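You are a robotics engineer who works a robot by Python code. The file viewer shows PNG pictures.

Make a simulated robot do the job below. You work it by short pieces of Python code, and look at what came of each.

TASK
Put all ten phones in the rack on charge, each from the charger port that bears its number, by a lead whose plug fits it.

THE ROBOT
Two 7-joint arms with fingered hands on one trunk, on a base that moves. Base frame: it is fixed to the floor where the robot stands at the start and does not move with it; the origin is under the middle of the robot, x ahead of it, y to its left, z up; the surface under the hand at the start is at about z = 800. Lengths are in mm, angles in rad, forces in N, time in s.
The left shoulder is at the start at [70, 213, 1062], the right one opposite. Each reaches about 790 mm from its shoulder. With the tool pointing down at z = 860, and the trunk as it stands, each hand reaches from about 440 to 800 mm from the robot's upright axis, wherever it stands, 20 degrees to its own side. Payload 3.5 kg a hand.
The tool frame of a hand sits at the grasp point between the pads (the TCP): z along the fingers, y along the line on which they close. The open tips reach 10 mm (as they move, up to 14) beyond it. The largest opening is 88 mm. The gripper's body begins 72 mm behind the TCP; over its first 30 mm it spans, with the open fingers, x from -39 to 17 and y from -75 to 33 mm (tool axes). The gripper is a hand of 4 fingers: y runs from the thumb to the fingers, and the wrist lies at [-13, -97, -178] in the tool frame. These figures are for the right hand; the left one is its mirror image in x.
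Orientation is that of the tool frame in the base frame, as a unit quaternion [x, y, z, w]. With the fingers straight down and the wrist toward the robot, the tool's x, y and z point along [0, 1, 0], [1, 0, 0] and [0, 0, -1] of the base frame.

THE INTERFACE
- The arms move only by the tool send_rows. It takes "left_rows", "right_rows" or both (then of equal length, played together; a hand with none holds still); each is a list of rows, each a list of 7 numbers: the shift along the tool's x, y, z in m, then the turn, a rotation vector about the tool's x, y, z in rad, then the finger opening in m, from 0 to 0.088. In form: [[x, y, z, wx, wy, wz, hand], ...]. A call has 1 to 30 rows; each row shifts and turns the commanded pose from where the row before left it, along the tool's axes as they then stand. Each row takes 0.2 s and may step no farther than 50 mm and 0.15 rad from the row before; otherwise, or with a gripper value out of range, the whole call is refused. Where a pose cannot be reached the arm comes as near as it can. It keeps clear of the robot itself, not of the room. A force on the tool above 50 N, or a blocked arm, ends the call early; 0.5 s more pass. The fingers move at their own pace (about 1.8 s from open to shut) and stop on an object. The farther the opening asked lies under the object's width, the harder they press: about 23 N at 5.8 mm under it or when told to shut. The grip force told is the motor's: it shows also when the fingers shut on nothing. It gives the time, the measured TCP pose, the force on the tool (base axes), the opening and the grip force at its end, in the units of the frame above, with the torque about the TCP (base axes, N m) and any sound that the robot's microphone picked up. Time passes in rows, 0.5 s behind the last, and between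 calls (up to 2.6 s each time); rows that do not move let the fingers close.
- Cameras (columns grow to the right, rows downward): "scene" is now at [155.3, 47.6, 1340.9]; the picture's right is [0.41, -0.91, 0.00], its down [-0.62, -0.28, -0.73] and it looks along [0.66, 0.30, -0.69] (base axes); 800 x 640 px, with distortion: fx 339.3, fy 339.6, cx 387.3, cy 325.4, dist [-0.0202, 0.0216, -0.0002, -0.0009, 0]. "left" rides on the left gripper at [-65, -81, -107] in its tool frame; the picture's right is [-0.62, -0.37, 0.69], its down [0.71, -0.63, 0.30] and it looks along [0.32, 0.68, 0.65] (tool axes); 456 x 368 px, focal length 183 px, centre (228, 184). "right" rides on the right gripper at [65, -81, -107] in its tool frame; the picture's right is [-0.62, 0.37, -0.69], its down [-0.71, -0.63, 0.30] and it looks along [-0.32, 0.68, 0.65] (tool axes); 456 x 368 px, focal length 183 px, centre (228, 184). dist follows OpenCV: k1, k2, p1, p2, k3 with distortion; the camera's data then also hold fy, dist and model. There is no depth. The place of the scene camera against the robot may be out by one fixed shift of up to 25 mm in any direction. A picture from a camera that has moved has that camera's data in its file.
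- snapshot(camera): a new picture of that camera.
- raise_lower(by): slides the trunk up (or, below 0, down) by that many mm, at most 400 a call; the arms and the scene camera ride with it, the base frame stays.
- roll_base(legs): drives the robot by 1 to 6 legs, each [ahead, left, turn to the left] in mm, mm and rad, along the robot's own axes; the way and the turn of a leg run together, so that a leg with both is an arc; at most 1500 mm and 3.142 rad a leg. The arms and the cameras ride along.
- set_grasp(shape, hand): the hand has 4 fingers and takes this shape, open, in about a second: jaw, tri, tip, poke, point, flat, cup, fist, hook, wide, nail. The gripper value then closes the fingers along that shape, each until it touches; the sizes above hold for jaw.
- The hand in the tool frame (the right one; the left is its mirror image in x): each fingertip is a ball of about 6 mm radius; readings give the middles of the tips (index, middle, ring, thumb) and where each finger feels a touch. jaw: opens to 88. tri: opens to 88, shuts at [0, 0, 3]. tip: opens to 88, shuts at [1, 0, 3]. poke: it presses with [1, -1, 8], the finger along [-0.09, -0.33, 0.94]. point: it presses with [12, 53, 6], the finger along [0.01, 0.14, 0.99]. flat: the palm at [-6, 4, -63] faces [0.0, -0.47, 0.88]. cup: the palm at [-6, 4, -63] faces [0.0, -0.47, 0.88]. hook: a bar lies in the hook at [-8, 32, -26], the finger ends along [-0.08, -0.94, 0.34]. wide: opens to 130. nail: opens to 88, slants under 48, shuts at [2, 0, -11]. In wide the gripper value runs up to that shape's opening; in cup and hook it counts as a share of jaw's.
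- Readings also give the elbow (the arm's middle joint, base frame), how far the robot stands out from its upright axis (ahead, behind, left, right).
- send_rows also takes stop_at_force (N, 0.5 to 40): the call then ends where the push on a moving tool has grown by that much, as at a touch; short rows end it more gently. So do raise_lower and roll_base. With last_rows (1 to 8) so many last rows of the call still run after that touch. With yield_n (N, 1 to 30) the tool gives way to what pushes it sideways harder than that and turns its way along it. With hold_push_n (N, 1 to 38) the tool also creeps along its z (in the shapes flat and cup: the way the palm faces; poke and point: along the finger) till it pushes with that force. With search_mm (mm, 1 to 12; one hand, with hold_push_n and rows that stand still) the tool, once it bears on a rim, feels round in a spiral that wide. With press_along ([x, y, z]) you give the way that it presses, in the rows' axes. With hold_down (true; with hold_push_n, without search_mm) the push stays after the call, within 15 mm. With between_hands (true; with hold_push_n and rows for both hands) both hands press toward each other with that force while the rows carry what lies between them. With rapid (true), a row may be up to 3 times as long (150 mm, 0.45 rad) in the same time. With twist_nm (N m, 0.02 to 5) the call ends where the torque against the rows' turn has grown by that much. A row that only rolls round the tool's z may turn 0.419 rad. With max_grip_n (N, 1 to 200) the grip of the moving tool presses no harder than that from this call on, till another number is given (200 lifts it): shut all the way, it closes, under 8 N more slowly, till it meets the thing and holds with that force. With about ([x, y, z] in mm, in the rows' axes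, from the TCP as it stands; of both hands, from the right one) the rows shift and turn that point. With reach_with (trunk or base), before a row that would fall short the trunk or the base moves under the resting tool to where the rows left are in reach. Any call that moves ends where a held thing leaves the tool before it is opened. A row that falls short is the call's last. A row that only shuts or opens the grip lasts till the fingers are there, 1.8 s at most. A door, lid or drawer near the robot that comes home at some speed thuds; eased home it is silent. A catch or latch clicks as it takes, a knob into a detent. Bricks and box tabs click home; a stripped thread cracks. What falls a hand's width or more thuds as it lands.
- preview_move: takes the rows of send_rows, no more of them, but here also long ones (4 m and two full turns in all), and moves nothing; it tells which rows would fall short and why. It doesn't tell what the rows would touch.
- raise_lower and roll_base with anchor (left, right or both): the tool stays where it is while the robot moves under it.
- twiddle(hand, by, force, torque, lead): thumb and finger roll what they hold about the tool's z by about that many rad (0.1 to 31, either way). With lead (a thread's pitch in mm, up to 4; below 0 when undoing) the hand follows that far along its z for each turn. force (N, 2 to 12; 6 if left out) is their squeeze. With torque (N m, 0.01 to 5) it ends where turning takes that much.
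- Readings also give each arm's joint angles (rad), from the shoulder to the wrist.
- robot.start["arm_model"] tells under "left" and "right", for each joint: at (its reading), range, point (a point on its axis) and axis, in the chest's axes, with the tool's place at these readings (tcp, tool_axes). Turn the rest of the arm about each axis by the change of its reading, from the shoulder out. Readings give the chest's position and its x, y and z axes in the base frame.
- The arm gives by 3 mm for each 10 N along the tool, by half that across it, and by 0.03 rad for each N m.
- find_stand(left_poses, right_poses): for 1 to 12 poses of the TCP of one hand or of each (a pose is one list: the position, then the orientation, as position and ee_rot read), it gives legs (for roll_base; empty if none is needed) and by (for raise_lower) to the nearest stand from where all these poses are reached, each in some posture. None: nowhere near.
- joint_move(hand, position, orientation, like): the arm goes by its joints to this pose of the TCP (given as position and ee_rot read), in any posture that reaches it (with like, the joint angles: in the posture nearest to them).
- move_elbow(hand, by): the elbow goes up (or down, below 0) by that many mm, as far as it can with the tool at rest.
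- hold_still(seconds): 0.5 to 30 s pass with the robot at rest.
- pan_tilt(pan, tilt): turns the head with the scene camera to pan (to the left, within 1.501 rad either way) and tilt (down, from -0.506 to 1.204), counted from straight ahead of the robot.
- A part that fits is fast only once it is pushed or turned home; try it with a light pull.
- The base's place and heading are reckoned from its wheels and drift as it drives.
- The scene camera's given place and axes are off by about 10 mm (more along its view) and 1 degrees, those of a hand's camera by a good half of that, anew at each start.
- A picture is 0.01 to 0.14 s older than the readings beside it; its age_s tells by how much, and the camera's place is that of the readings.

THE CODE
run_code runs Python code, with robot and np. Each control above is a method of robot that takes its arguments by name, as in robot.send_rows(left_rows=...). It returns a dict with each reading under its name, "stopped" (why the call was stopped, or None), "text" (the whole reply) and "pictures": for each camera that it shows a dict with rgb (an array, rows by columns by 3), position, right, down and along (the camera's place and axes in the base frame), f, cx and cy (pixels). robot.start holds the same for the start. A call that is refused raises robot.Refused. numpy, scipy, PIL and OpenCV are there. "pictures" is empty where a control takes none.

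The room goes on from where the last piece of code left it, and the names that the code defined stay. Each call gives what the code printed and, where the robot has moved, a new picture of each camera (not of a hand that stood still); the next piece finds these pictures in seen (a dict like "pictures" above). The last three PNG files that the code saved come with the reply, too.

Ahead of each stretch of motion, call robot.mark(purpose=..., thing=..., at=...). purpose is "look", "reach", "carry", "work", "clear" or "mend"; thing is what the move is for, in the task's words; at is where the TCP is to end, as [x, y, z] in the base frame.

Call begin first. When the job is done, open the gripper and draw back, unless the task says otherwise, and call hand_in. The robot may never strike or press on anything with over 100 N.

Request:
begin()

```text
The code runs in /workdir/runs/start0.
t: 0.0
left_position: [403.5, 416.2, 1119.3]
left_ee_rot: [0.707, 0.707, -0.002, 0.0]
left_contact_force: [-0.2, 0.1, 0.1]
left_wrist_torque: [-0.03, -0.02, -0.02]
left_width: 87.6
left_grip_force: 0.0
left_shape: jaw
left_fingertips: [[-5.2, 49.1, 1.6], [8.5, 50.1, 2.9], [23.0, 50.2, 0.1], [0.2, -49.6, 1.6]]
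left_joint angles: [2.964, -0.051, -1.084, 1.799, -0.967, -0.63, -0.187]
left_elbow: [134.5, 221.6, 1350.7]
right_position: [499.2, 11.0, 1186.5]
right_ee_rot: [0.708, 0.706, 0.0, 0.001]
right_contact_force: [0.7, -0.1, 1.1]
right_wrist_torque: [-0.02, -0.01, 0.01]
right_width: 87.7
right_grip_force: 0.0
right_shape: jaw
right_fingertips: [[4.3, 49.7, 2.0], [-9.2, 50.4, 2.8], [-23.3, 50.4, -0.1], [-0.2, -49.6, 1.7]]
right_joint angles: [2.721, -0.11, 1.033, 1.094, 1.278, -0.712, -0.398]
right_elbow: [199.6, -156.4, 1322.0]
trunk travel left (down, up): [-625.0, 215.0]
robot x, y, heading: [1.1, 4.1, -0.001]
stands out: [564.0, 265.0, 472.0, 270.0]
chest position: [1.9, 1.8, 1062.0]
chest axes: [[1.0, 0.0, -0.0023], [0.0, 1.0, -0.0013], [0.0023, 0.0013, 1.0]]
head pan, tilt: [0.422, 0.752]
at 0 s; pictures: scene, right, left
```

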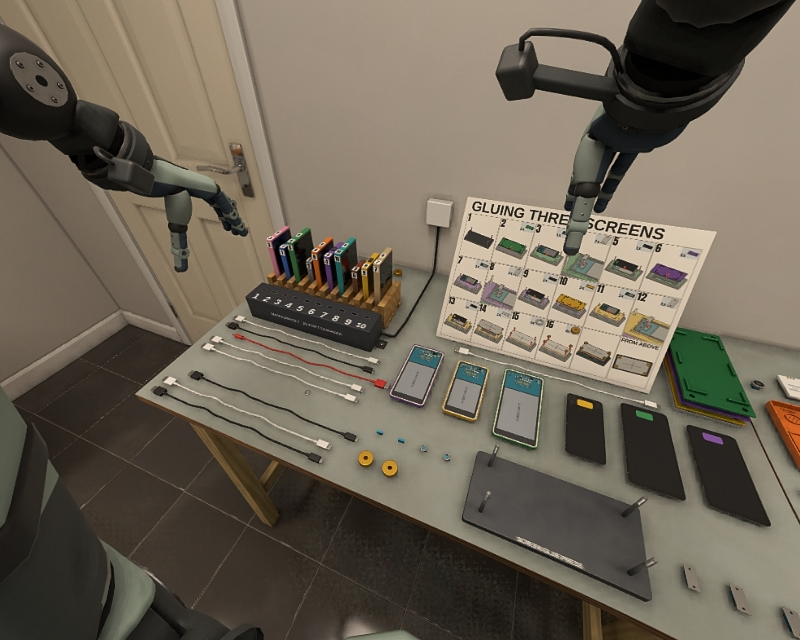

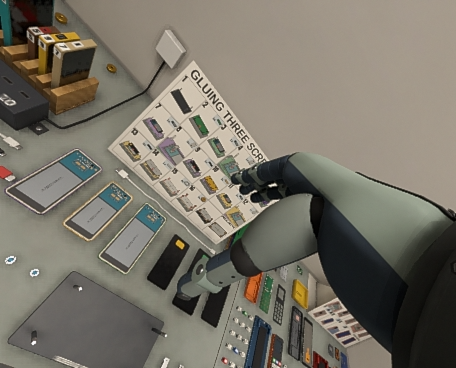

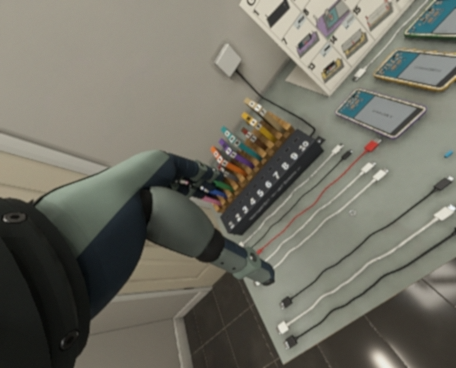

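```python
import numpy as np, cv2, json
from PIL import Image
print(robot.start.keys())
for k,v in robot.start.items():
    if k not in('pictures','text'): print(k, v)
for c,p in robot.start['pictures'].items():
    print(c,{k:v for k,v in p.items() if k!='rgb'})
def crop(p,x0,y0,x1,y1,s,name):
    im=Image.fromarray(p['rgb'] if isinstance(p,dict) else p).crop((x0,y0,x1,y1)).resize((int((x1-x0)*s),int((y1-y0)*s)),Image.BICUBIC); im.save(name)
S0=robot.start['pictures']['scene']
crop(S0,230,200,430,370,6,'a.png')
crop(S0,130,290,430,490,4,'b.png')
print([m for m in dir(robot) if not m.startswith('_')])
```

```text
dict_keys(['stopped', 'text', 't', 'left_position', 'left_ee_rot', 'left_contact_force', 'left_wrist_torque', 'left_width', 'left_grip_force', 'left_shape', 'left_fingertips', 'left_joint angles', 'left_elbow', 'right_position', 'right_ee_rot', 'right_contact_force', 'right_wrist_torque', 'right_width', 'right_grip_force', 'right_shape', 'right_fingertips', 'right_joint angles', 'right_elbow', 'trunk travel left (down, up)', 'robot x, y, heading', 'stands out', 'chest position', 'chest axes', 'head pan, tilt', 'pictures', 'arm_model'])
stopped None
t 0.0
left_position [403.5, 416.2, 1119.3]
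left_ee_rot [0.707, 0.707, -0.002, 0.0]
left_contact_force [-0.2, 0.1, 0.1]
left_wrist_torque [-0.03, -0.02, -0.02]
left_width 87.6
left_grip_force 0.0
left_shape jaw
left_fingertips [[-5.2, 49.1, 1.6], [8.5, 50.1, 2.9], [23.0, 50.2, 0.1], [0.2, -49.6, 1.6]]
left_joint angles [2.964, -0.051, -1.084, 1.799, -0.967, -0.63, -0.187]
left_elbow [134.5, 221.6, 1350.7]
right_position [499.2, 11.0, 1186.5]
right_ee_rot [0.708, 0.706, 0.0, 0.001]
right_contact_force [0.7, -0.1, 1.1]
right_wrist_torque [-0.02, -0.01, 0.01]
right_width 87.7
right_grip_force 0.0
right_shape jaw
right_fingertips [[4.3, 49.7, 2.0], [-9.2, 50.4, 2.8], [-23.3, 50.4, -0.1], [-0.2, -49.6, 1.7]]
right_joint angles [2.721, -0.11, 1.033, 1.094, 1.278, -0.712, -0.398]
right_elbow [199.6, -156.4, 1322.0]
trunk travel left (down, up) [-625.0, 215.0]
robot x, y, heading [1.1, 4.1, -0.001]
stands out [564.0, 265.0, 472.0, 270.0]
chest position [1.9, 1.8, 1062.0]
chest axes [[1.0, 0.0, -0.0023], [0.0, 1.0, -0.0013], [0.0023, 0.0013, 1.0]]
head pan, tilt [0.422, 0.752]
arm_model {'left': {'at': [2.96357, -0.05149, -1.08367, 1.79978, -0.96709, -0.62971, -0.18727], 'range': [[-1.15192, 2.96706], [-0.40143, 2.56563], [-2.56563, 2.56563], [0.03491, 2.51327], [-1.46608, 1.46608], [-2.00713, 2.00713], [-3.00197, 3.00197]], 'point': [[67.6, 144.1, 0.5], [67.6, 211.6, 0.6], [83.0, 206.9, 87.6], [132.6, 221.6, 289.7], [233.0, 419.0, 259.9], [301.7, 426.9, 238.7], [334.9, 427.0, 194.9]], 'axis': [[0.0, -1.0, -0.0013], [-0.9846, -0.0002, 0.1748], [-0.1745, 0.0526, -0.9832], [-0.8659, 0.4672, 0.1787], [0.2764, 0.149, 0.9494], [0.1482, -0.9827, 0.1111], [-0.6046, -0.0012, 0.7965]], 'slides': [False, False, False, False, False, False, False], 'tcp': [399.2, 414.6, 61.2], 'tool_axes': [[0.0, 1.0, 0.0015], [1.0, 0.0, 0.0035], [0.0035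, 0.0015, -1.0]]}, 'right': {'at': [2.72167, -0.11065, 1.03289, 1.0938, 1.27688, -0.71192, -0.39828], 'range': [[-1.15192, 2.96706], [-0.40143, 2.56563], [-2.56563, 2.56563], [0.03491, 2.51327], [-1.46608, 1.46608], [-2.00713, 2.00713], [-3.00197, 3.00197]], 'point': [[67.6, -146.7, 0.1], [67.6, -214.2, 0.0], [103.3, -204.5, 80.5], [199.0, -157.3, 259.7], [329.2, 13.4, 321.6], [397.0, -4.9, 304.3], [430.3, -4.8, 260.5]], 'axis': [[0.0, -1.0, -0.0013], [0.9141, 0.0005, -0.4055], [0.4031, 0.1093, 0.9086], [-0.8079, 0.5088, 0.2972], [-0.1607, 0.295, -0.9419], [-0.3085, -0.9215, -0.236], [0.6049, 0.0014, -0.7963]], 'slides': [False, False, False, False, False, False, False], 'tcp': [494.6, 8.0, 126.9], 'tool_axes': [[-0.0003, 1.0, 0.0015], [1.0, 0.0003, 0.0039], [0.0039, 0.0015, -1.0]]}}
scene {'position': array([ 155.3,   47.6, 1340.9]), 'right': array([ 4.098e-01, -9.122e-01,  2.000e-04]), 'down': array([-0.6249, -0.281 , -0.7284]), 'along': array([ 0.6644,  0.2984, -0.6852]), 'f': 339.3, 'cx': 387.3, 'cy': 325.4, 'fy': 339.6, 'dist': array([-0.0202,  0.0216, -0.0002, -0.0009,  0.    ]), 'model': 'radial', 'age_s': 0.043}
right {'position': array([ 420.1,   77.8, 1292.9]), 'right': array([ 0.3688, -0.62  ,  0.6925]), 'down': array([-0.631 , -0.7141, -0.3033]), 'along': array([ 0.6826, -0.3251, -0.6545]), 'f': 183.4, 'cx': 228.0, 'cy': 184.0, 'age_s': 0.037}
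left {'position': array([ 321.8,  353.1, 1226.4]), 'right': array([-0.3696, -0.6204, -0.6918]), 'down': array([-0.6298,  0.7146, -0.3043]), 'along': array([ 0.6832,  0.3232, -0.6548]), 'f': 183.4, 'cx': 228.0, 'cy': 184.0, 'age_s': 0.042}
['Refused', 'start']
at 0 s; pictures: a.png, b.png
```

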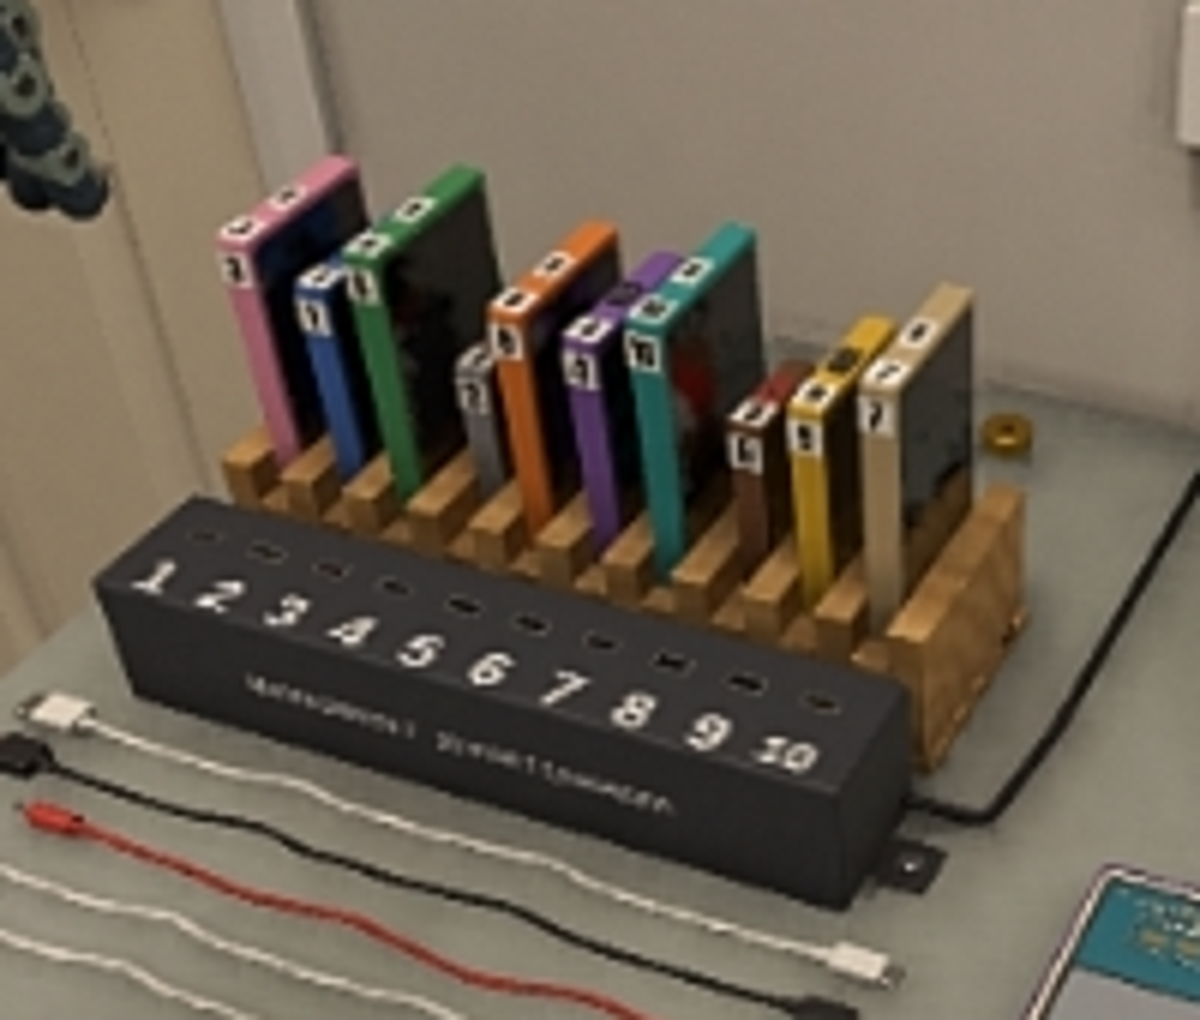

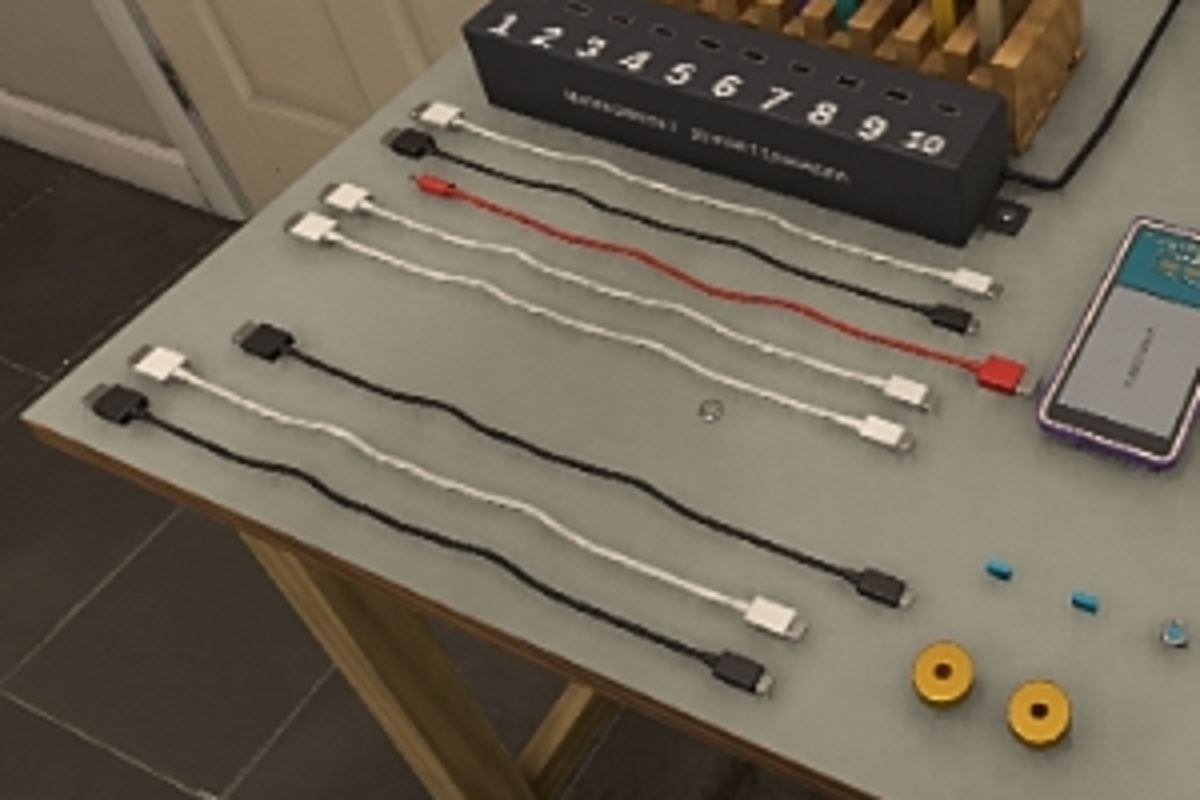

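```python
from scipy.spatial.transform import Rotation as Rot
def camR(p): 
    R=np.stack([p['right'],p['down'],p['along']],1).astype(float)
    U,_,Vt=np.linalg.svd(R); return U@Vt
def camK(p): return np.array([[p['f'],0,p['cx']],[0,p.get('fy',p['f']),p['cy']],[0,0,1.]])
def camD(p): return np.array(p.get('dist',np.zeros(5)),float)
def ray(p,u,v):
    q=cv2.undistortPoints(np.array([[[u,v]]],float),camK(p),camD(p))[0,0]
    d=camR(p)@np.array([q[0],q[1],1.]); return np.array(p['position'],float),d/np.linalg.norm(d)
def onz(p,u,v,z):
    o,d=ray(p,u,v); return o+d*(z-o[2])/d[2]
def proj(p,X):
    X=np.atleast_2d(np.array(X,float)); Xc=(X-p['position'])@camR(p)
    uv,_=cv2.projectPoints(Xc,np.zeros(3),np.zeros(3),camK(p),camD(p)); return uv[:,0,:]
def tri(obs):
    A=np.zeros((3,3));b=np.zeros(3)
    for p,u,v in obs:
        o,d=ray(p,u,v);M=np.eye(3)-np.outer(d,d);A+=M;b+=M@o
    X=np.linalg.solve(A,b); return X,[np.round(proj(p,X)[0]-[u,v],1) for p,u,v in obs]
np.set_printoptions(precision=2,suppress=True,linewidth=160)
L0=robot.start['pictures']['left'];R0=robot.start['pictures']['right']
for n,(u,v) in dict(tablecorner=(136,394),l1a=(239,319),l1b=(373,360),l8a=(160,391),l8b=(315,458),l9a=(464,351),l9b=(649,403),chL=(252,315),chR=(371,351),edge=(660,640)).items():
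    print(n,onz(S0,u,v,800))
print(tri([(S0,381,383),(L0,373,146)]))
print(tri([(S0,315,458),(L0,455,230)]))
print(tri([(S0,160,391),(L0,291,342)]))
print(tri([(S0,464,351),(L0,360,73),(R0,123,174)]))
print(tri([(S0,361,326),(L0,305,147),(R0,8,101)]))
def ortho(p,x0,x1,y0,y1,z,s=2):
    # picture from above: up = +x, left = +y
    xs=np.arange(x1,x0,-1/s);ys=np.arange(y1,y0,-1/s)
    Y,X=np.meshgrid(ys,xs);P=np.stack([X.ravel(),Y.ravel(),np.full(X.size,z)],1)
    Xc=(P-p['position'])@camR(p)
    x=Xc[:,0]/Xc[:,2];y=Xc[:,1]/Xc[:,2];k=camD(p);r2=x*x+y*y
    f=1+k[0]*r2+k[1]*r2*r2
    xd=x*f+2*k[2]*x*y+k[3]*(r2+2*x*x);yd=y*f+k[2]*(r2+2*y*y)+2*k[3]*x*y
    K=camK(p);u=K[0,0]*xd+K[0,2];v=K[1,1]*yd+K[1,2];u[Xc[:,2]<=1]=-10
    return cv2.remap(p['rgb'],u.reshape(X.shape).astype(np.float32),v.reshape(X.shape).astype(np.float32),cv2.INTER_CUBIC)
Image.fromarray(ortho(S0,250,950,-500,750,800,1.2)).save('a.png')
```

```text
tablecorner [306.89 644.09 800.  ]
l1a [555.41 613.93 800.  ]
l1b [570.89 267.11 800.  ]
l8a [330.58 608.22 800.  ]
l8b [340.44 261.13 800.  ]
l9a [674.22  99.2  800.  ]
l9b [ 687.57 -253.25  800.  ]
chL [579.5  595.32 800.  ]
chR [592.08 282.21 800.  ]
edge [ 323.14 -225.52  800.  ]
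(array([525.86, 230.5 , 789.96]), [array([-1.2,  1.6]), array([-1.1, -1.6])])
(array([345.65, 274.58, 771.31]), [array([-2.5,  1.9]), array([-1.8, -3.2])])
(array([330.7 , 623.55, 789.76]), [array([-3.1,  0.4]), array([ 0.3, -3.1])])
(array([667.7 , 106.47, 801.92]), [array([-4. ,  0.4]), array([ 2.5, -0.8]), array([ 3.4, -0.6])])
(array([595.42, 314.74, 856.87]), [array([-4.3,  0.6]), array([ 1.5, -1.4]), array([5.2, 0.5])])
at 0 s; pictures: a.png
```

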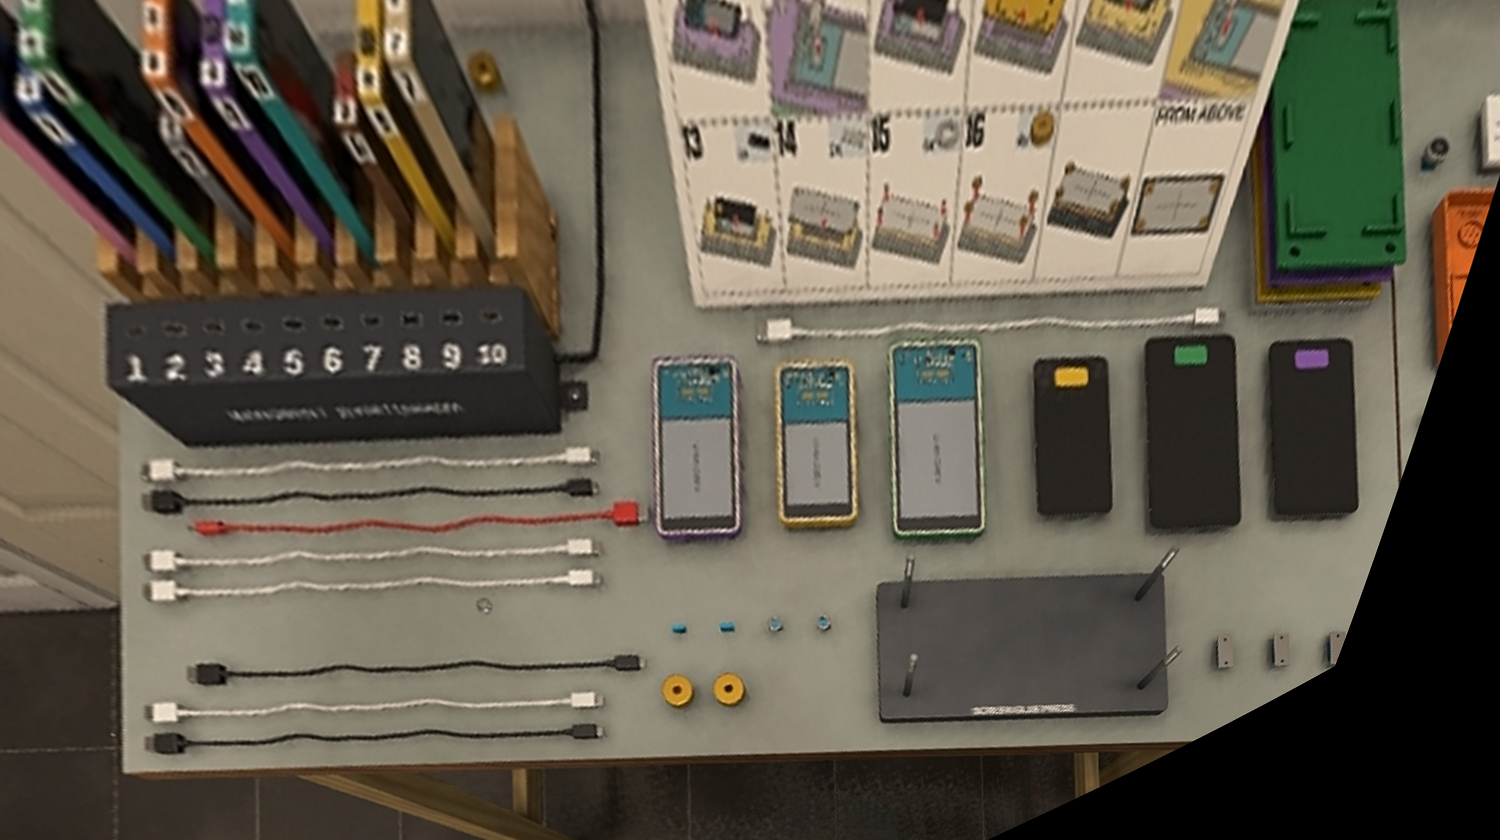

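```python
robot.mark(purpose="look",thing="the other leads on the bench",at=[499,11,1186])
r=robot.pan_tilt(pan=-0.75,tilt=0.7)
print(r['text'])
S1=robot.snapshot(camera='scene')['pictures']['scene']
Image.fromarray(ortho(S1,200,1000,-1500,100,800,1)).save('a.png')
```

```text
t: 1.8
left_position: [403.5, 416.6, 1119.4]
left_ee_rot: [0.707, 0.707, -0.002, 0.0]
left_contact_force: [0.0, -0.7, -0.5]
left_wrist_torque: [0.01, 0.02, 0.01]
left_width: 87.6
left_grip_force: 0.0
left_shape: jaw
left_fingertips: [[-5.2, 49.1, 1.6], [8.5, 50.1, 2.9], [23.0, 50.2, 0.1], [0.2, -49.6, 1.6]]
left_joint angles: [2.964, -0.049, -1.084, 1.796, -0.967, -0.632, -0.187]
left_elbow: [133.2, 225.8, 1351.1]
right_position: [499.6, 11.0, 1186.3]
right_ee_rot: [0.708, 0.706, -0.001, 0.0]
right_contact_force: [-0.2, 0.5, -0.4]
right_wrist_torque: [0.01, 0.03, -0.02]
right_width: 87.7
right_grip_force: 0.1
right_shape: jaw
right_fingertips: [[4.3, 49.7, 2.0], [-9.2, 50.4, 2.8], [-23.3, 50.4, -0.1], [-0.2, -49.6, 1.7]]
right_joint angles: [2.721, -0.113, 1.03, 1.089, 1.278, -0.714, -0.401]
right_elbow: [200.2, -156.4, 1323.4]
trunk travel left (down, up): [-625.0, 215.0]
robot x, y, heading: [1.1, 4.1, -0.001]
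stands out: [564.0, 265.0, 472.0, 270.0]
chest position: [1.9, 1.8, 1062.0]
chest axes: [[1.0, 0.0, -0.0023], [0.0, 1.0, -0.0012], [0.0023, 0.0012, 1.0]]
head pan, tilt: [-0.75, 0.7]
at 2 s; pictures: scene, a.png
```

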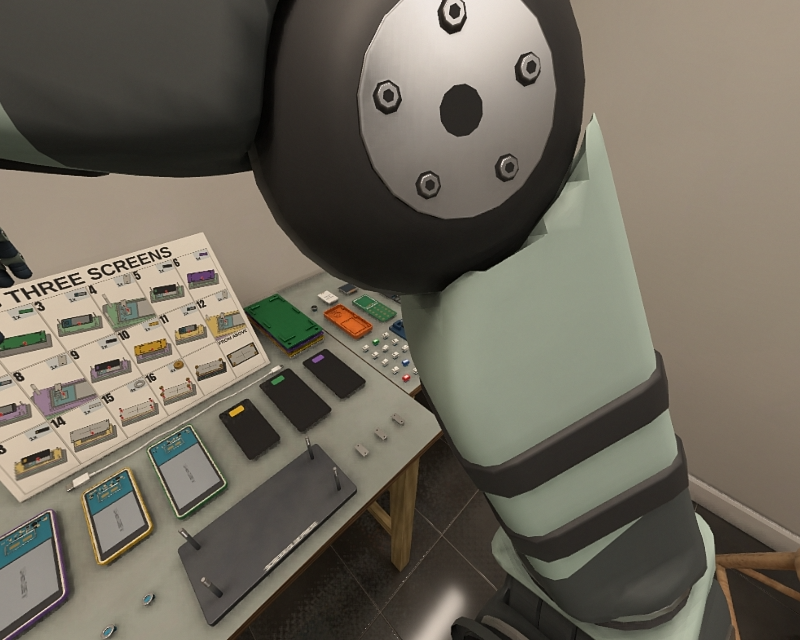

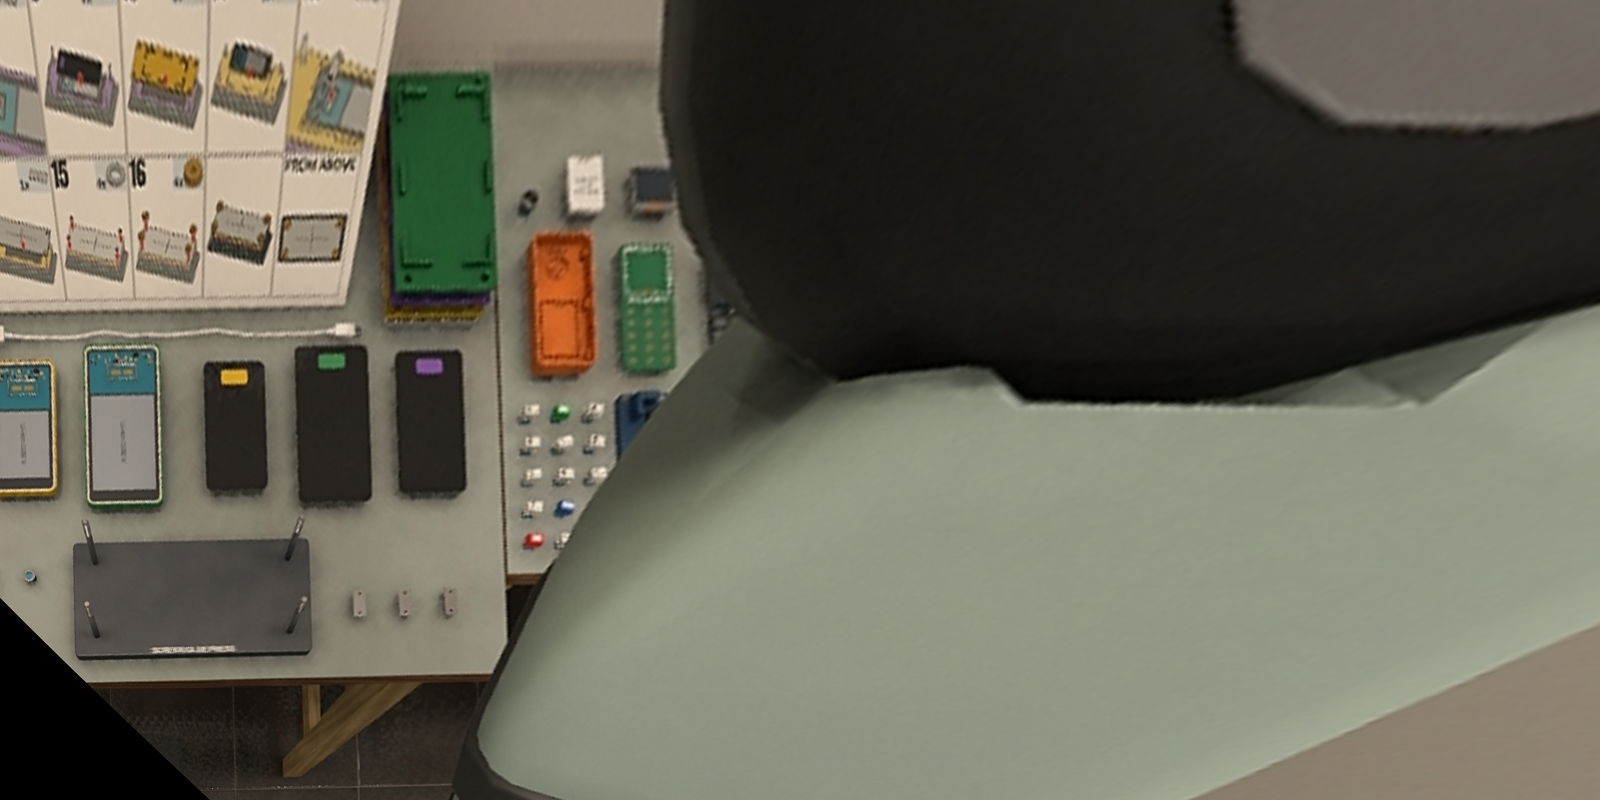

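```python
crop(R0,200,200,400,368,6,'a.png')
crop(R0,0,0,200,200,5,'b.png')
crop(L0,180,30,400,260,5,'c.png')
```

```text
at 2 s; pictures: a.png, b.png, c.png
```

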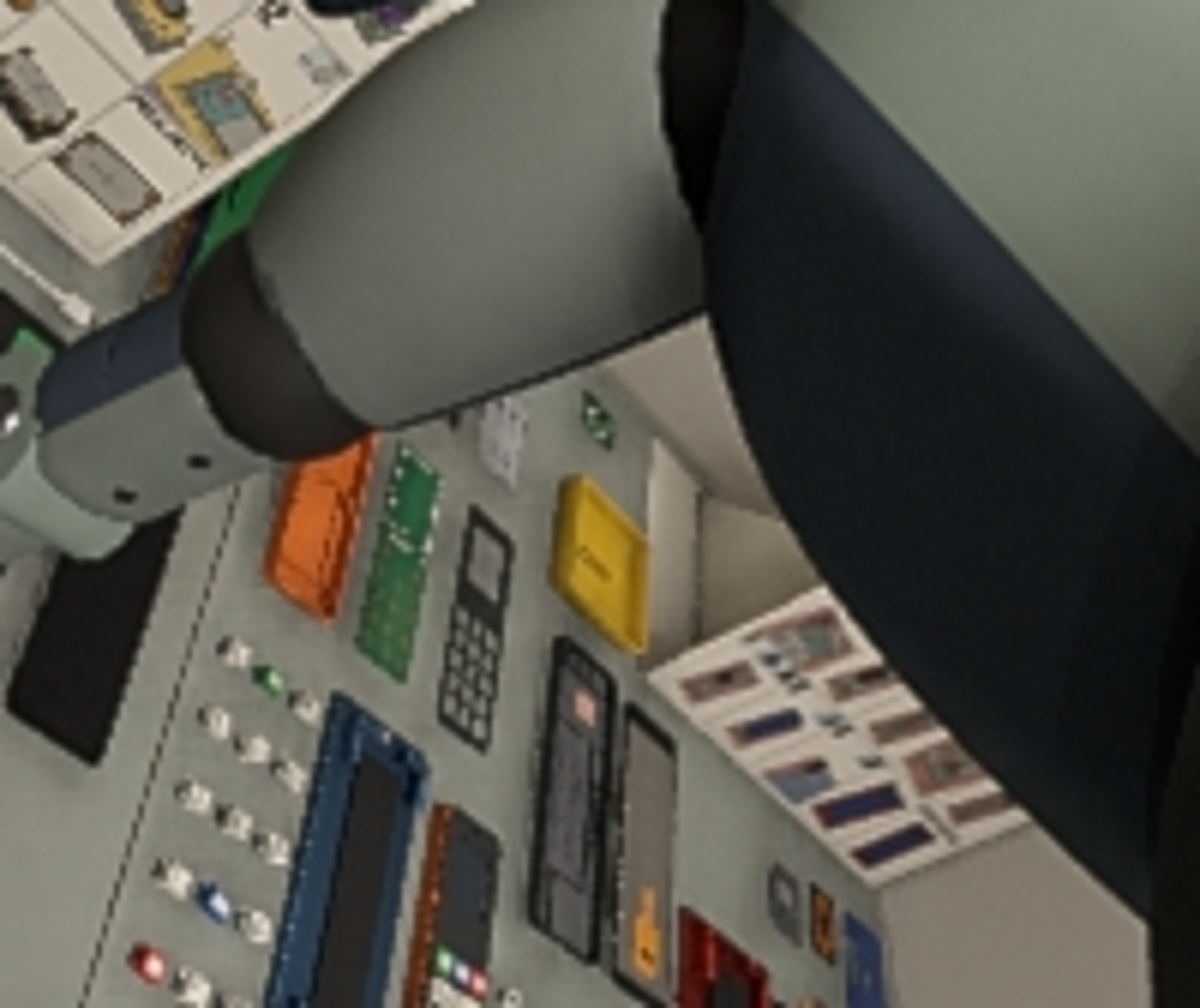

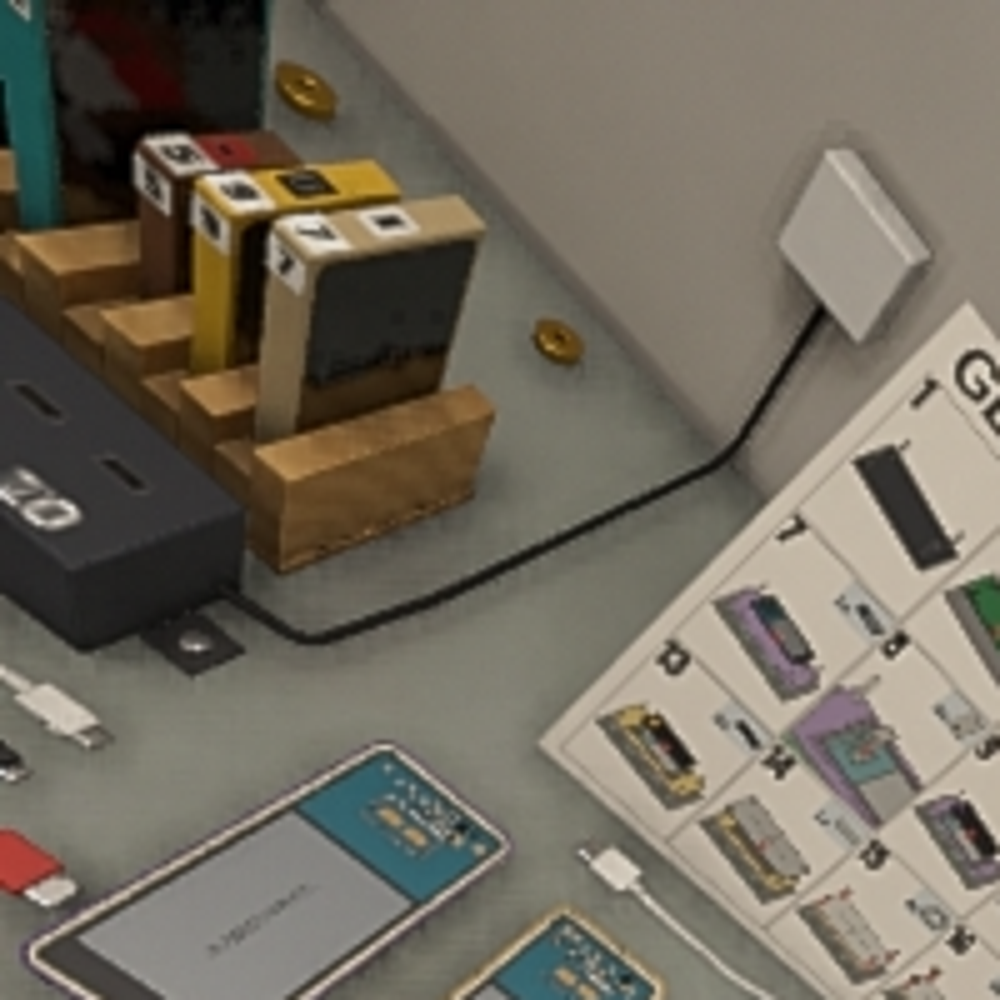

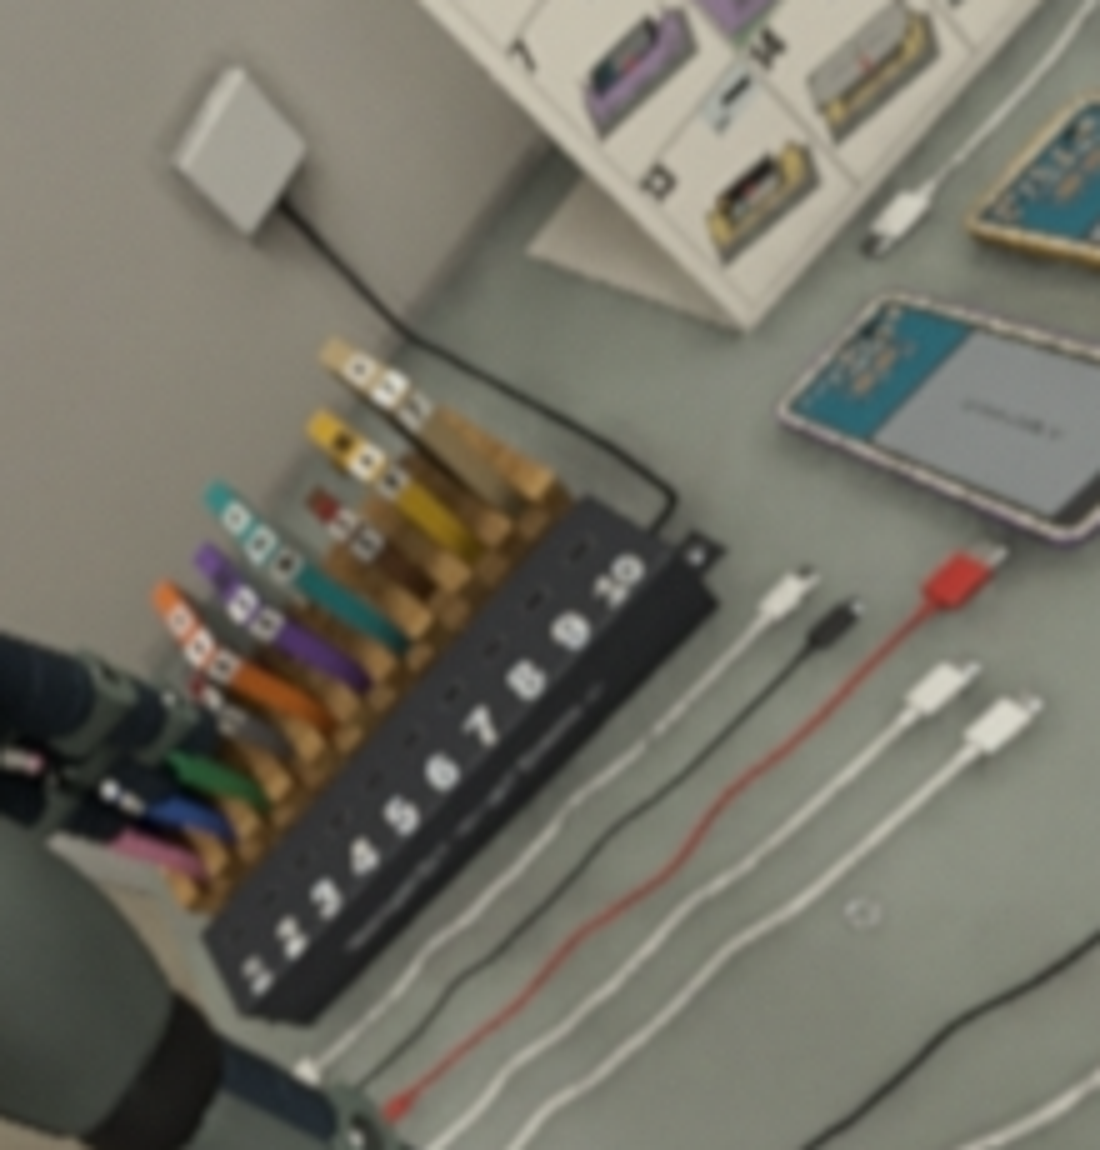

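```python
AM=robot.start['arm_model']
from scipy.optimize import least_squares
def fk(hand,q,full=False):
    m=AM[hand];R=np.eye(3);t=np.zeros(3);pts=[]
    for i in range(7):
        a=np.array(m['axis'][i]);a=a/np.linalg.norm(a);p=np.array(m['point'][i])
        pts.append(R@p+t)
        Ri=Rot.from_rotvec(a*(q[i]-m['at'][i])).as_matrix()
        t=R@(p-Ri@p)+t;R=R@Ri
    T=np.array(m['tool_axes']).T
    U,_,Vt=np.linalg.svd(T);T=U@Vt
    if full: return R@np.array(m['tcp'])+t,R@T,pts
    return R@np.array(m['tcp'])+t,R@T
for h in('left','right'):
    print(h,[np.round(p) for p in fk(h,np.zeros(7),True)[2]],fk(h,np.zeros(7)))
    print(fk(h,r[h+'_joint angles'])[0]+r['chest position'],r[h+'_position'])
# rough heights of the phones
pts_s=dict(pink=(277.5,232.7),green=(299,235),orange=(322,244),purple=(334,249),teal=(345,245),yellow=(371,260),beige=(383,255.5))
pts_l=dict(orange=(215.5,154),teal=(227,134),yellow=(248.5,118.5),beige=(251.5,104))
for k in pts_l: print(k,tri([(S0,*pts_s[k]),(L0,*pts_l[k])]))
print(tri([(S0,383,255.5),(R0,78,44)]),tri([(S0,371,260),(R0,61,37)]))
for k,(u,v) in dict(pink=(269.5,238),blue=(283,246.5),green=(291,241),grey=(309,259.5),orange=(315.5,250),purple=(328,255),teal=(338.5,251.5),brown=(355,269),yellow=(366,266),beige=(377.5,262.5)).items():
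    o,d=ray(S0,u,v);print(k,o+d*(682-o[0])/d[0])
```

```text
left [array([ 68., 144.,   0.]), array([ 68., 212.,   1.]), array([ 68., 212., -88.]), array([  39.,  212., -295.]), array([  69.,  212., -516.]), array([  69.,  212., -588.]), array([  69.,  212., -643.])] (array([  39.87,  200.03, -788.82]), array([[ 0. ,  0.8, -0.6],
       [ 1. ,  0. ,  0. ],
       [ 0. , -0.6, -0.8]]))
[ 401.05  417.29 1123.75] [403.5, 416.6, 1119.4]
right [array([  68., -147.,    0.]), array([  68., -214.,    0.]), array([  68., -214.,  -89.]), array([  39., -214., -295.]), array([  69., -213., -517.]), array([  69., -213., -589.]), array([  69., -213., -644.])] (array([  39.89, -200.49, -789.38]), array([[ 0. ,  0.8, -0.6],
       [ 1. ,  0. ,  0. ],
       [ 0. , -0.6, -0.8]]))
[ 497.03    9.47 1189.12] [499.6, 11.0, 1186.3]
orange (array([749.35, 484.35, 930.53]), [array([ 0.1, -0.7]), array([0.4, 0.3])])
teal (array([745.26, 418.27, 944.7 ]), [array([ 0.1, -0.4]), array([0.2, 0.2])])
yellow (array([744.09, 352.45, 922.15]), [array([ 0. , -0.2]), array([0.1, 0.1])])
beige (array([742.83, 321.61, 942.94]), [array([ 0.1, -0.4]), array([0.3, 0.2])])
(array([687.61, 299.73, 982.65]), [array([-1.7, -1.8]), array([1.5, 3.6])]) (array([682.12, 323.97, 969.12]), [array([-1.6, -1.8]), array([1.6, 3.6])])
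pink [682.   578.18 957.37]
blue [682.   544.14 943.61]
green [682.   517.43 963.65]
grey [682.   477.1  926.56]
orange [682.   454.83 956.23]
purple [682.   423.93 951.51]
teal [682.   396.21 966.9 ]
brown [682.   359.54 933.42]
yellow [682.   332.62 948.21]
beige [682.   305.86 963.77]
at 2 s; pictures: none, as the robot has not moved
```

```python
robot.mark(purpose="reach",thing="white lead by the poster",at=[499,11,1186])
r=robot.set_grasp(shape='tip',hand='right')
print(r['text'])
```

```text
t: 2.7
left_position: [403.5, 416.5, 1119.5]
left_ee_rot: [0.707, 0.707, -0.002, 0.0]
left_contact_force: [0.2, -0.4, -0.5]
left_wrist_torque: [0.0, 0.02, 0.0]
left_width: 87.6
left_grip_force: 0.0
left_shape: jaw
left_fingertips: [[-5.2, 49.1, 1.6], [8.5, 50.1, 2.9], [23.0, 50.2, 0.1], [0.2, -49.6, 1.6]]
left_joint angles: [2.964, -0.049, -1.084, 1.798, -0.967, -0.632, -0.187]
left_elbow: [133.2, 225.8, 1351.1]
right_position: [499.5, 10.9, 1186.4]
right_ee_rot: [0.708, 0.706, -0.001, 0.0]
right_contact_force: [-2.0, 0.3, 0.0]
right_wrist_torque: [0.04, 0.02, 0.01]
right_width: 85.6
right_grip_force: 0.1
right_shape: tip
right_fingertips: [[0.6, 47.8, 1.5], [-8.1, -1.9, -36.1], [-22.0, -4.9, -41.5], [-0.2, -49.6, 1.7]]
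right_joint angles: [2.721, -0.113, 1.03, 1.091, 1.278, -0.714, -0.401]
right_elbow: [200.2, -156.4, 1323.4]
trunk travel left (down, up): [-625.0, 215.0]
robot x, y, heading: [1.1, 4.1, -0.001]
stands out: [556.0, 265.0, 472.0, 270.0]
chest position: [1.9, 1.8, 1062.0]
chest axes: [[1.0, 0.0, -0.0022], [0.0, 1.0, -0.0012], [0.0022, 0.0012, 1.0]]
head pan, tilt: [-0.75, 0.7]
at 3 s; pictures: scene
```

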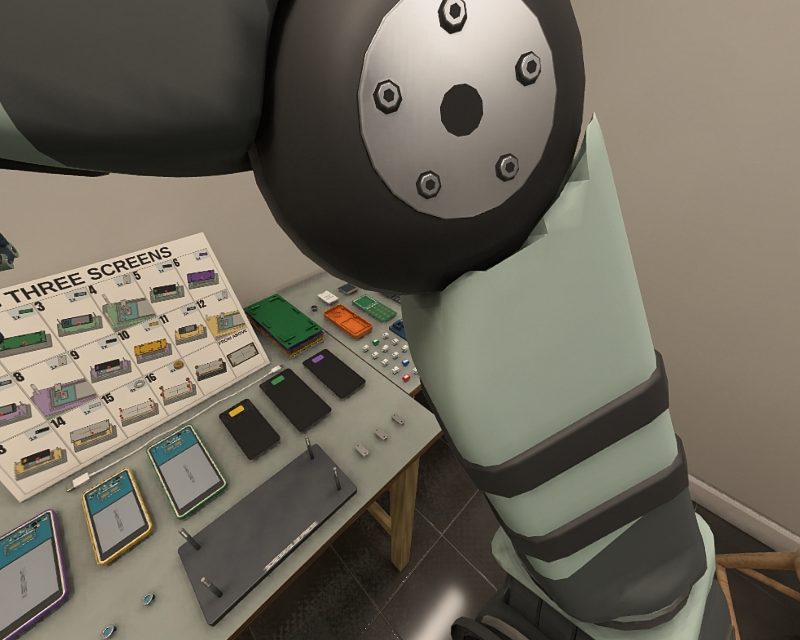

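```python
ST=dict(r)
def upd(r):
    ST.update({k:v for k,v in r.items() if k not in('pictures',)}); return r
def pose(h): return np.array(ST[h+'_position'],float),Rot.from_quat(ST[h+'_ee_rot']).as_matrix()
def chest():
    return np.array(ST['chest position'],float),np.array(ST['chest axes'],float).T
def ik(h,P,R,q0=None,ch=None,w=0.02,mid=0.0):
    c,Rc=ch if ch is not None else chest()
    rg=np.array(AM[h]['range']);q0=np.array(ST[h+'_joint angles'] if q0 is None else q0,float)
    q0=np.clip(q0,rg[:,0]+1e-3,rg[:,1]-1e-3)
    Pl=Rc.T@(np.array(P)-c);Rl=Rc.T@R
    def f(q):
        p,Rr=fk(h,q)
        return np.r_[(p-Pl)/10,Rot.from_matrix(Rr.T@Rl).as_rotvec()*20,w*(q-q0),mid*((q-rg.mean(1))/(rg[:,1]-rg[:,0])*2)**3]
    s=least_squares(f,q0,bounds=(rg[:,0],rg[:,1]),max_nfev=60)
    p,Rr,pts=fk(h,s.x,True)
    return dict(q=s.x,ep=np.linalg.norm(p-Pl),er=np.linalg.norm(Rot.from_matrix(Rr.T@Rl).as_rotvec()),elbow=Rc@pts[3]+c,wrist=Rc@pts[5]+c,margin=np.min(np.minimum(s.x-rg[:,0],rg[:,1]-s.x)))
RD=np.array([[0,1,0],[1,0,0],[0,0,-1.]]).T
def Rz(a): return Rot.from_euler('z',a,degrees=True).as_matrix()
def Rx(a): return Rot.from_euler('x',a,degrees=True).as_matrix()
def Ry(a): return Rot.from_euler('y',a,degrees=True).as_matrix()
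def show(r,h=None):
    for k in (['left','right'] if h is None else [h]):
        print(k,r[k+'_position'],r[k+'_ee_rot'],'F',r[k+'_contact_force'],'T',r[k+'_wrist_torque'],'w',r[k+'_width'],'g',r[k+'_grip_force'],'q',r[k+'_joint angles'],'elb',r[k+'_elbow'])
    known=('left_','right_','t:','trunk travel','robot x','stands out','chest ','head pan')
    ex=[l for l in r['text'].split('\n') if not l.startswith(known) or 'touch' in l or 'feel' in l or 'mean' in l]
    print('t',r['t'],'stopped',r['stopped'],ex)
def path_rows(P0,R0_,wps,step=35,rstep=0.12,smooth=True):
    # wps: list of (P,R,width mm); returns rows
    rows=[];Pc=np.array(P0,float);Rc=R0_.copy()
    for wp in wps:
        P,R,w=wp[:3]; st=wp[3] if len(wp)>3 else step
        P=np.array(P,float);Pa=Pc.copy();Ra=Rc.copy()
        rv=Rot.from_matrix(Ra.T@R).as_rotvec()
        n=max(1,int(np.ceil(max(np.linalg.norm(P-Pa)/st,np.linalg.norm(rv)/rstep)-1e-6)))
        for i in range(1,n+1):
            s=i/n;Pn=Pa+(P-Pa)*s;Rn=Ra@Rot.from_rotvec(rv*s).as_matrix()
            rows.append([*(Rc.T@(Pn-Pc)/1000),*Rot.from_matrix(Rc.T@Rn).as_rotvec(),w/1000])
            Pc,Rc=Pn,Rn
    return [[float(x) for x in row] for row in rows]
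def go(h,wps,step=35,rstep=0.12,preview=False,quiet=False,**kw):
    P,R=pose(h);rows=path_rows(P,R,wps,step,rstep)
    if preview:
        r=robot.preview_move(**{h+'_rows':path_rows(P,R,wps,1e4,10)});print(r['text']);return r
    while rows:
        r=upd(robot.send_rows(**{h+'_rows':rows[:30]},**kw));rows=rows[30:]
        if r['stopped']: break
    if not quiet: show(r,h)
    return r
for P in [(499,11,1186),(480,-100,1000),(520,-50,960),(560,50,960)]:
    for yaw in (0,30):
        s=ik('right',P,Rz(yaw)@RD,mid=.3);print(P,yaw,{k:np.round(v,2) for k,v in s.items()})
print(robot.preview_move(right_rows=path_rows(*pose('right'),[((520,-50,980),RD,40)]))['text'])
```

```text
(499, 11, 1186) 0 {'q': array([ 2.8 , -0.13,  0.88,  1.17,  1.06, -0.82, -0.25]), 'ep': np.float64(0.03), 'er': np.float64(0.0), 'elbow': array([ 184.89, -151.04, 1328.32]), 'wrist': array([ 402.09,   -1.68, 1363.77]), 'margin': np.float64(0.17)}
(499, 11, 1186) 30 {'q': array([ 2.68,  0.1 ,  1.08,  1.24,  0.98, -0.75, -0.69]), 'ep': np.float64(0.02), 'er': np.float64(0.0), 'elbow': array([ 214.66, -217.14, 1320.67]), 'wrist': array([ 421.38,  -48.4 , 1363.77]), 'margin': np.float64(0.29)}
(480, -100, 1000) 0 {'q': array([ 2.57,  0.4 ,  0.99,  2.03,  1.04, -0.11, -0.01]), 'ep': np.float64(0.02), 'er': np.float64(0.0), 'elbow': array([ 235.01, -303.89, 1290.54]), 'wrist': array([ 383.13, -112.62, 1177.8 ]), 'margin': np.float64(0.4)}
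(480, -100, 1000) 30 {'q': array([ 2.4 ,  0.66,  1.15,  2.  ,  0.96, -0.15, -0.66]), 'ep': np.float64(0.01), 'er': np.float64(0.0), 'elbow': array([ 246.35, -373.07, 1237.77]), 'wrist': array([ 402.39, -159.37, 1177.79]), 'margin': np.float64(0.51)}
(520, -50, 960) 0 {'q': array([ 2.42,  0.19,  0.96,  1.83,  0.97, -0.06,  0.02]), 'ep': np.float64(0.01), 'er': np.float64(0.0), 'elbow': array([ 276.51, -246.38, 1271.72]), 'wrist': array([ 423.11,  -62.63, 1137.8 ]), 'margin': np.float64(0.49)}
(520, -50, 960) 30 {'q': array([ 2.27,  0.46,  1.1 ,  1.83,  0.85, -0.07, -0.65]), 'ep': np.float64(0.01), 'er': np.float64(0.0), 'elbow': array([ 289.19, -320.29, 1229.57]), 'wrist': array([ 442.38, -109.37, 1137.79]), 'margin': np.float64(0.62)}
(560, 50, 960) 0 {'q': array([ 2.28, -0.13,  1.01,  1.36,  1.02, -0.18, -0.05]), 'ep': np.float64(0.02), 'er': np.float64(0.0), 'elbow': array([ 298.87, -148.75, 1238.98]), 'wrist': array([ 463.09,   37.32, 1137.79]), 'margin': np.float64(0.27)}
(560, 50, 960) 30 {'q': array([ 2.18,  0.1 ,  1.13,  1.44,  0.84, -0.15, -0.62]), 'ep': np.float64(0.01), 'er': np.float64(0.0), 'elbow': array([ 319.76, -217.2 , 1221.15]), 'wrist': array([ 482.37,   -9.39, 1137.79]), 'margin': np.float64(0.51)}
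every row is in reach
right fingertips at the last pose, as now bent (base frame): [[568.0, -51.0, 978.0], [518.0, -59.0, 1016.0], [515.0, -72.0, 1022.0], [470.0, -51.0, 979.0]]
at 3 s; pictures: scene
```

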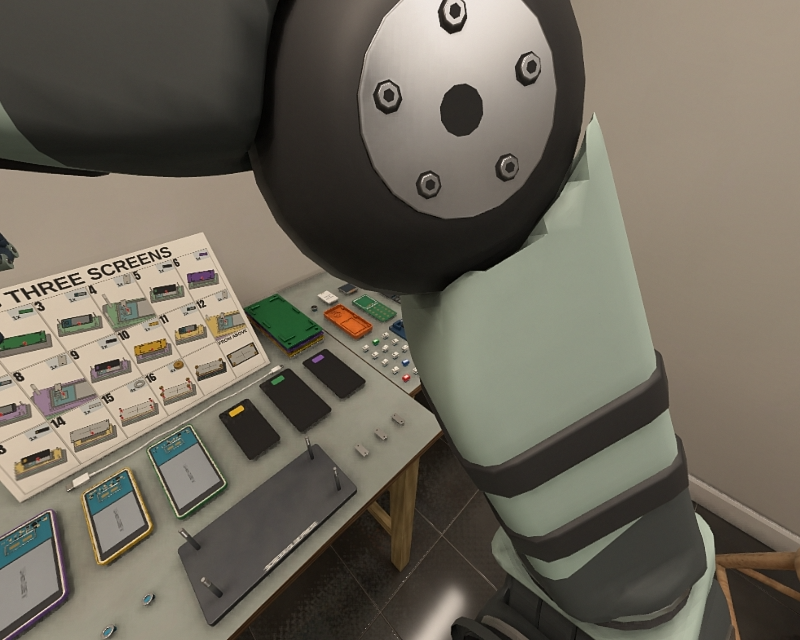

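```python
robot.mark(purpose="look",thing="the second red lead",at=[590,70,960])
r=upd(robot.raise_lower(by=150));show(r)
robot.mark(purpose="reach",thing="white lead by the poster",at=[590,70,960])
r=go('right',[((590,70,960),Rx(20)@RD,32)],step=45)
S2=robot.snapshot(camera='scene')['pictures']['scene']
```

```text
left [405.7, 417.8, 1269.9] [0.707, 0.707, -0.002, -0.001] F [-0.2, 0.4, -0.4] T [0.0, -0.02, -0.01] w 87.6 g 0.1 q [2.962, -0.051, -1.086, 1.801, -0.967, -0.63, -0.188] elb [132.9, 223.1, 1501.3]
right [500.4, 10.9, 1334.5] [0.708, 0.706, -0.001, 0.0] F [-0.5, -0.7, 0.4] T [-0.01, 0.01, -0.02] w 85.6 g 0.1 q [2.719, -0.112, 1.033, 1.091, 1.279, -0.712, -0.4] elb [198.1, -155.9, 1471.0]
t 5.0 stopped None []
right [591.3, 71.3, 961.8] [0.695, 0.698, 0.123, -0.123] F [0.1, 0.3, -0.3] T [0.01, 0.02, 0.01] w 30.9 g 0.1 q [1.878, 0.028, 0.946, 1.405, 0.609, 0.213, -0.023] elb [360.6, -198.0, 1288.8]
t 8.0 stopped None ["right joints allow a turn about the tool's z of: [0.873, -1.745]"]
at 8 s; pictures: scene, right, left
```

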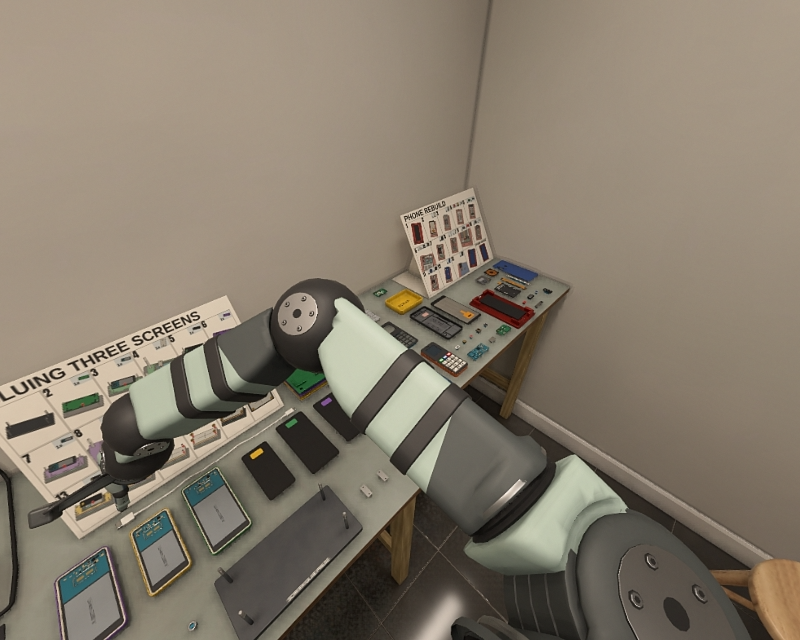

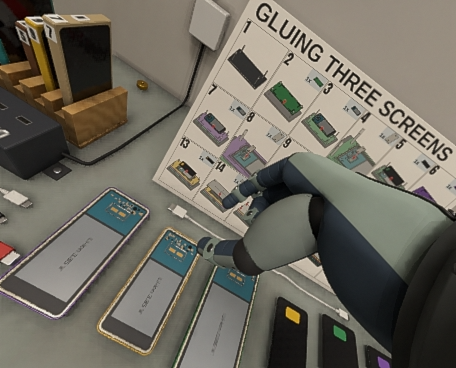

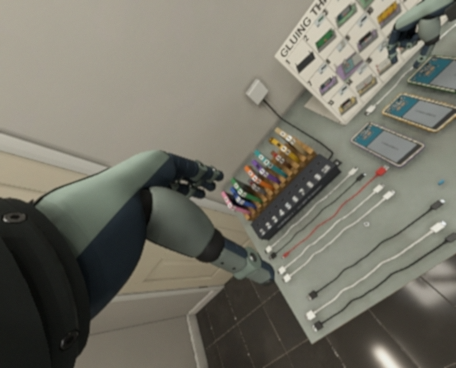

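```python
crop(S2,350,180,590,400,5,'a.png')
R1=seen['right'];L1=seen['left']
crop(L1,200,60,456,300,5,'b.png')
crop(R1,0,0,300,300,4,'c.png')
```

```text
at 8 s; pictures: a.png, b.png, c.png
```

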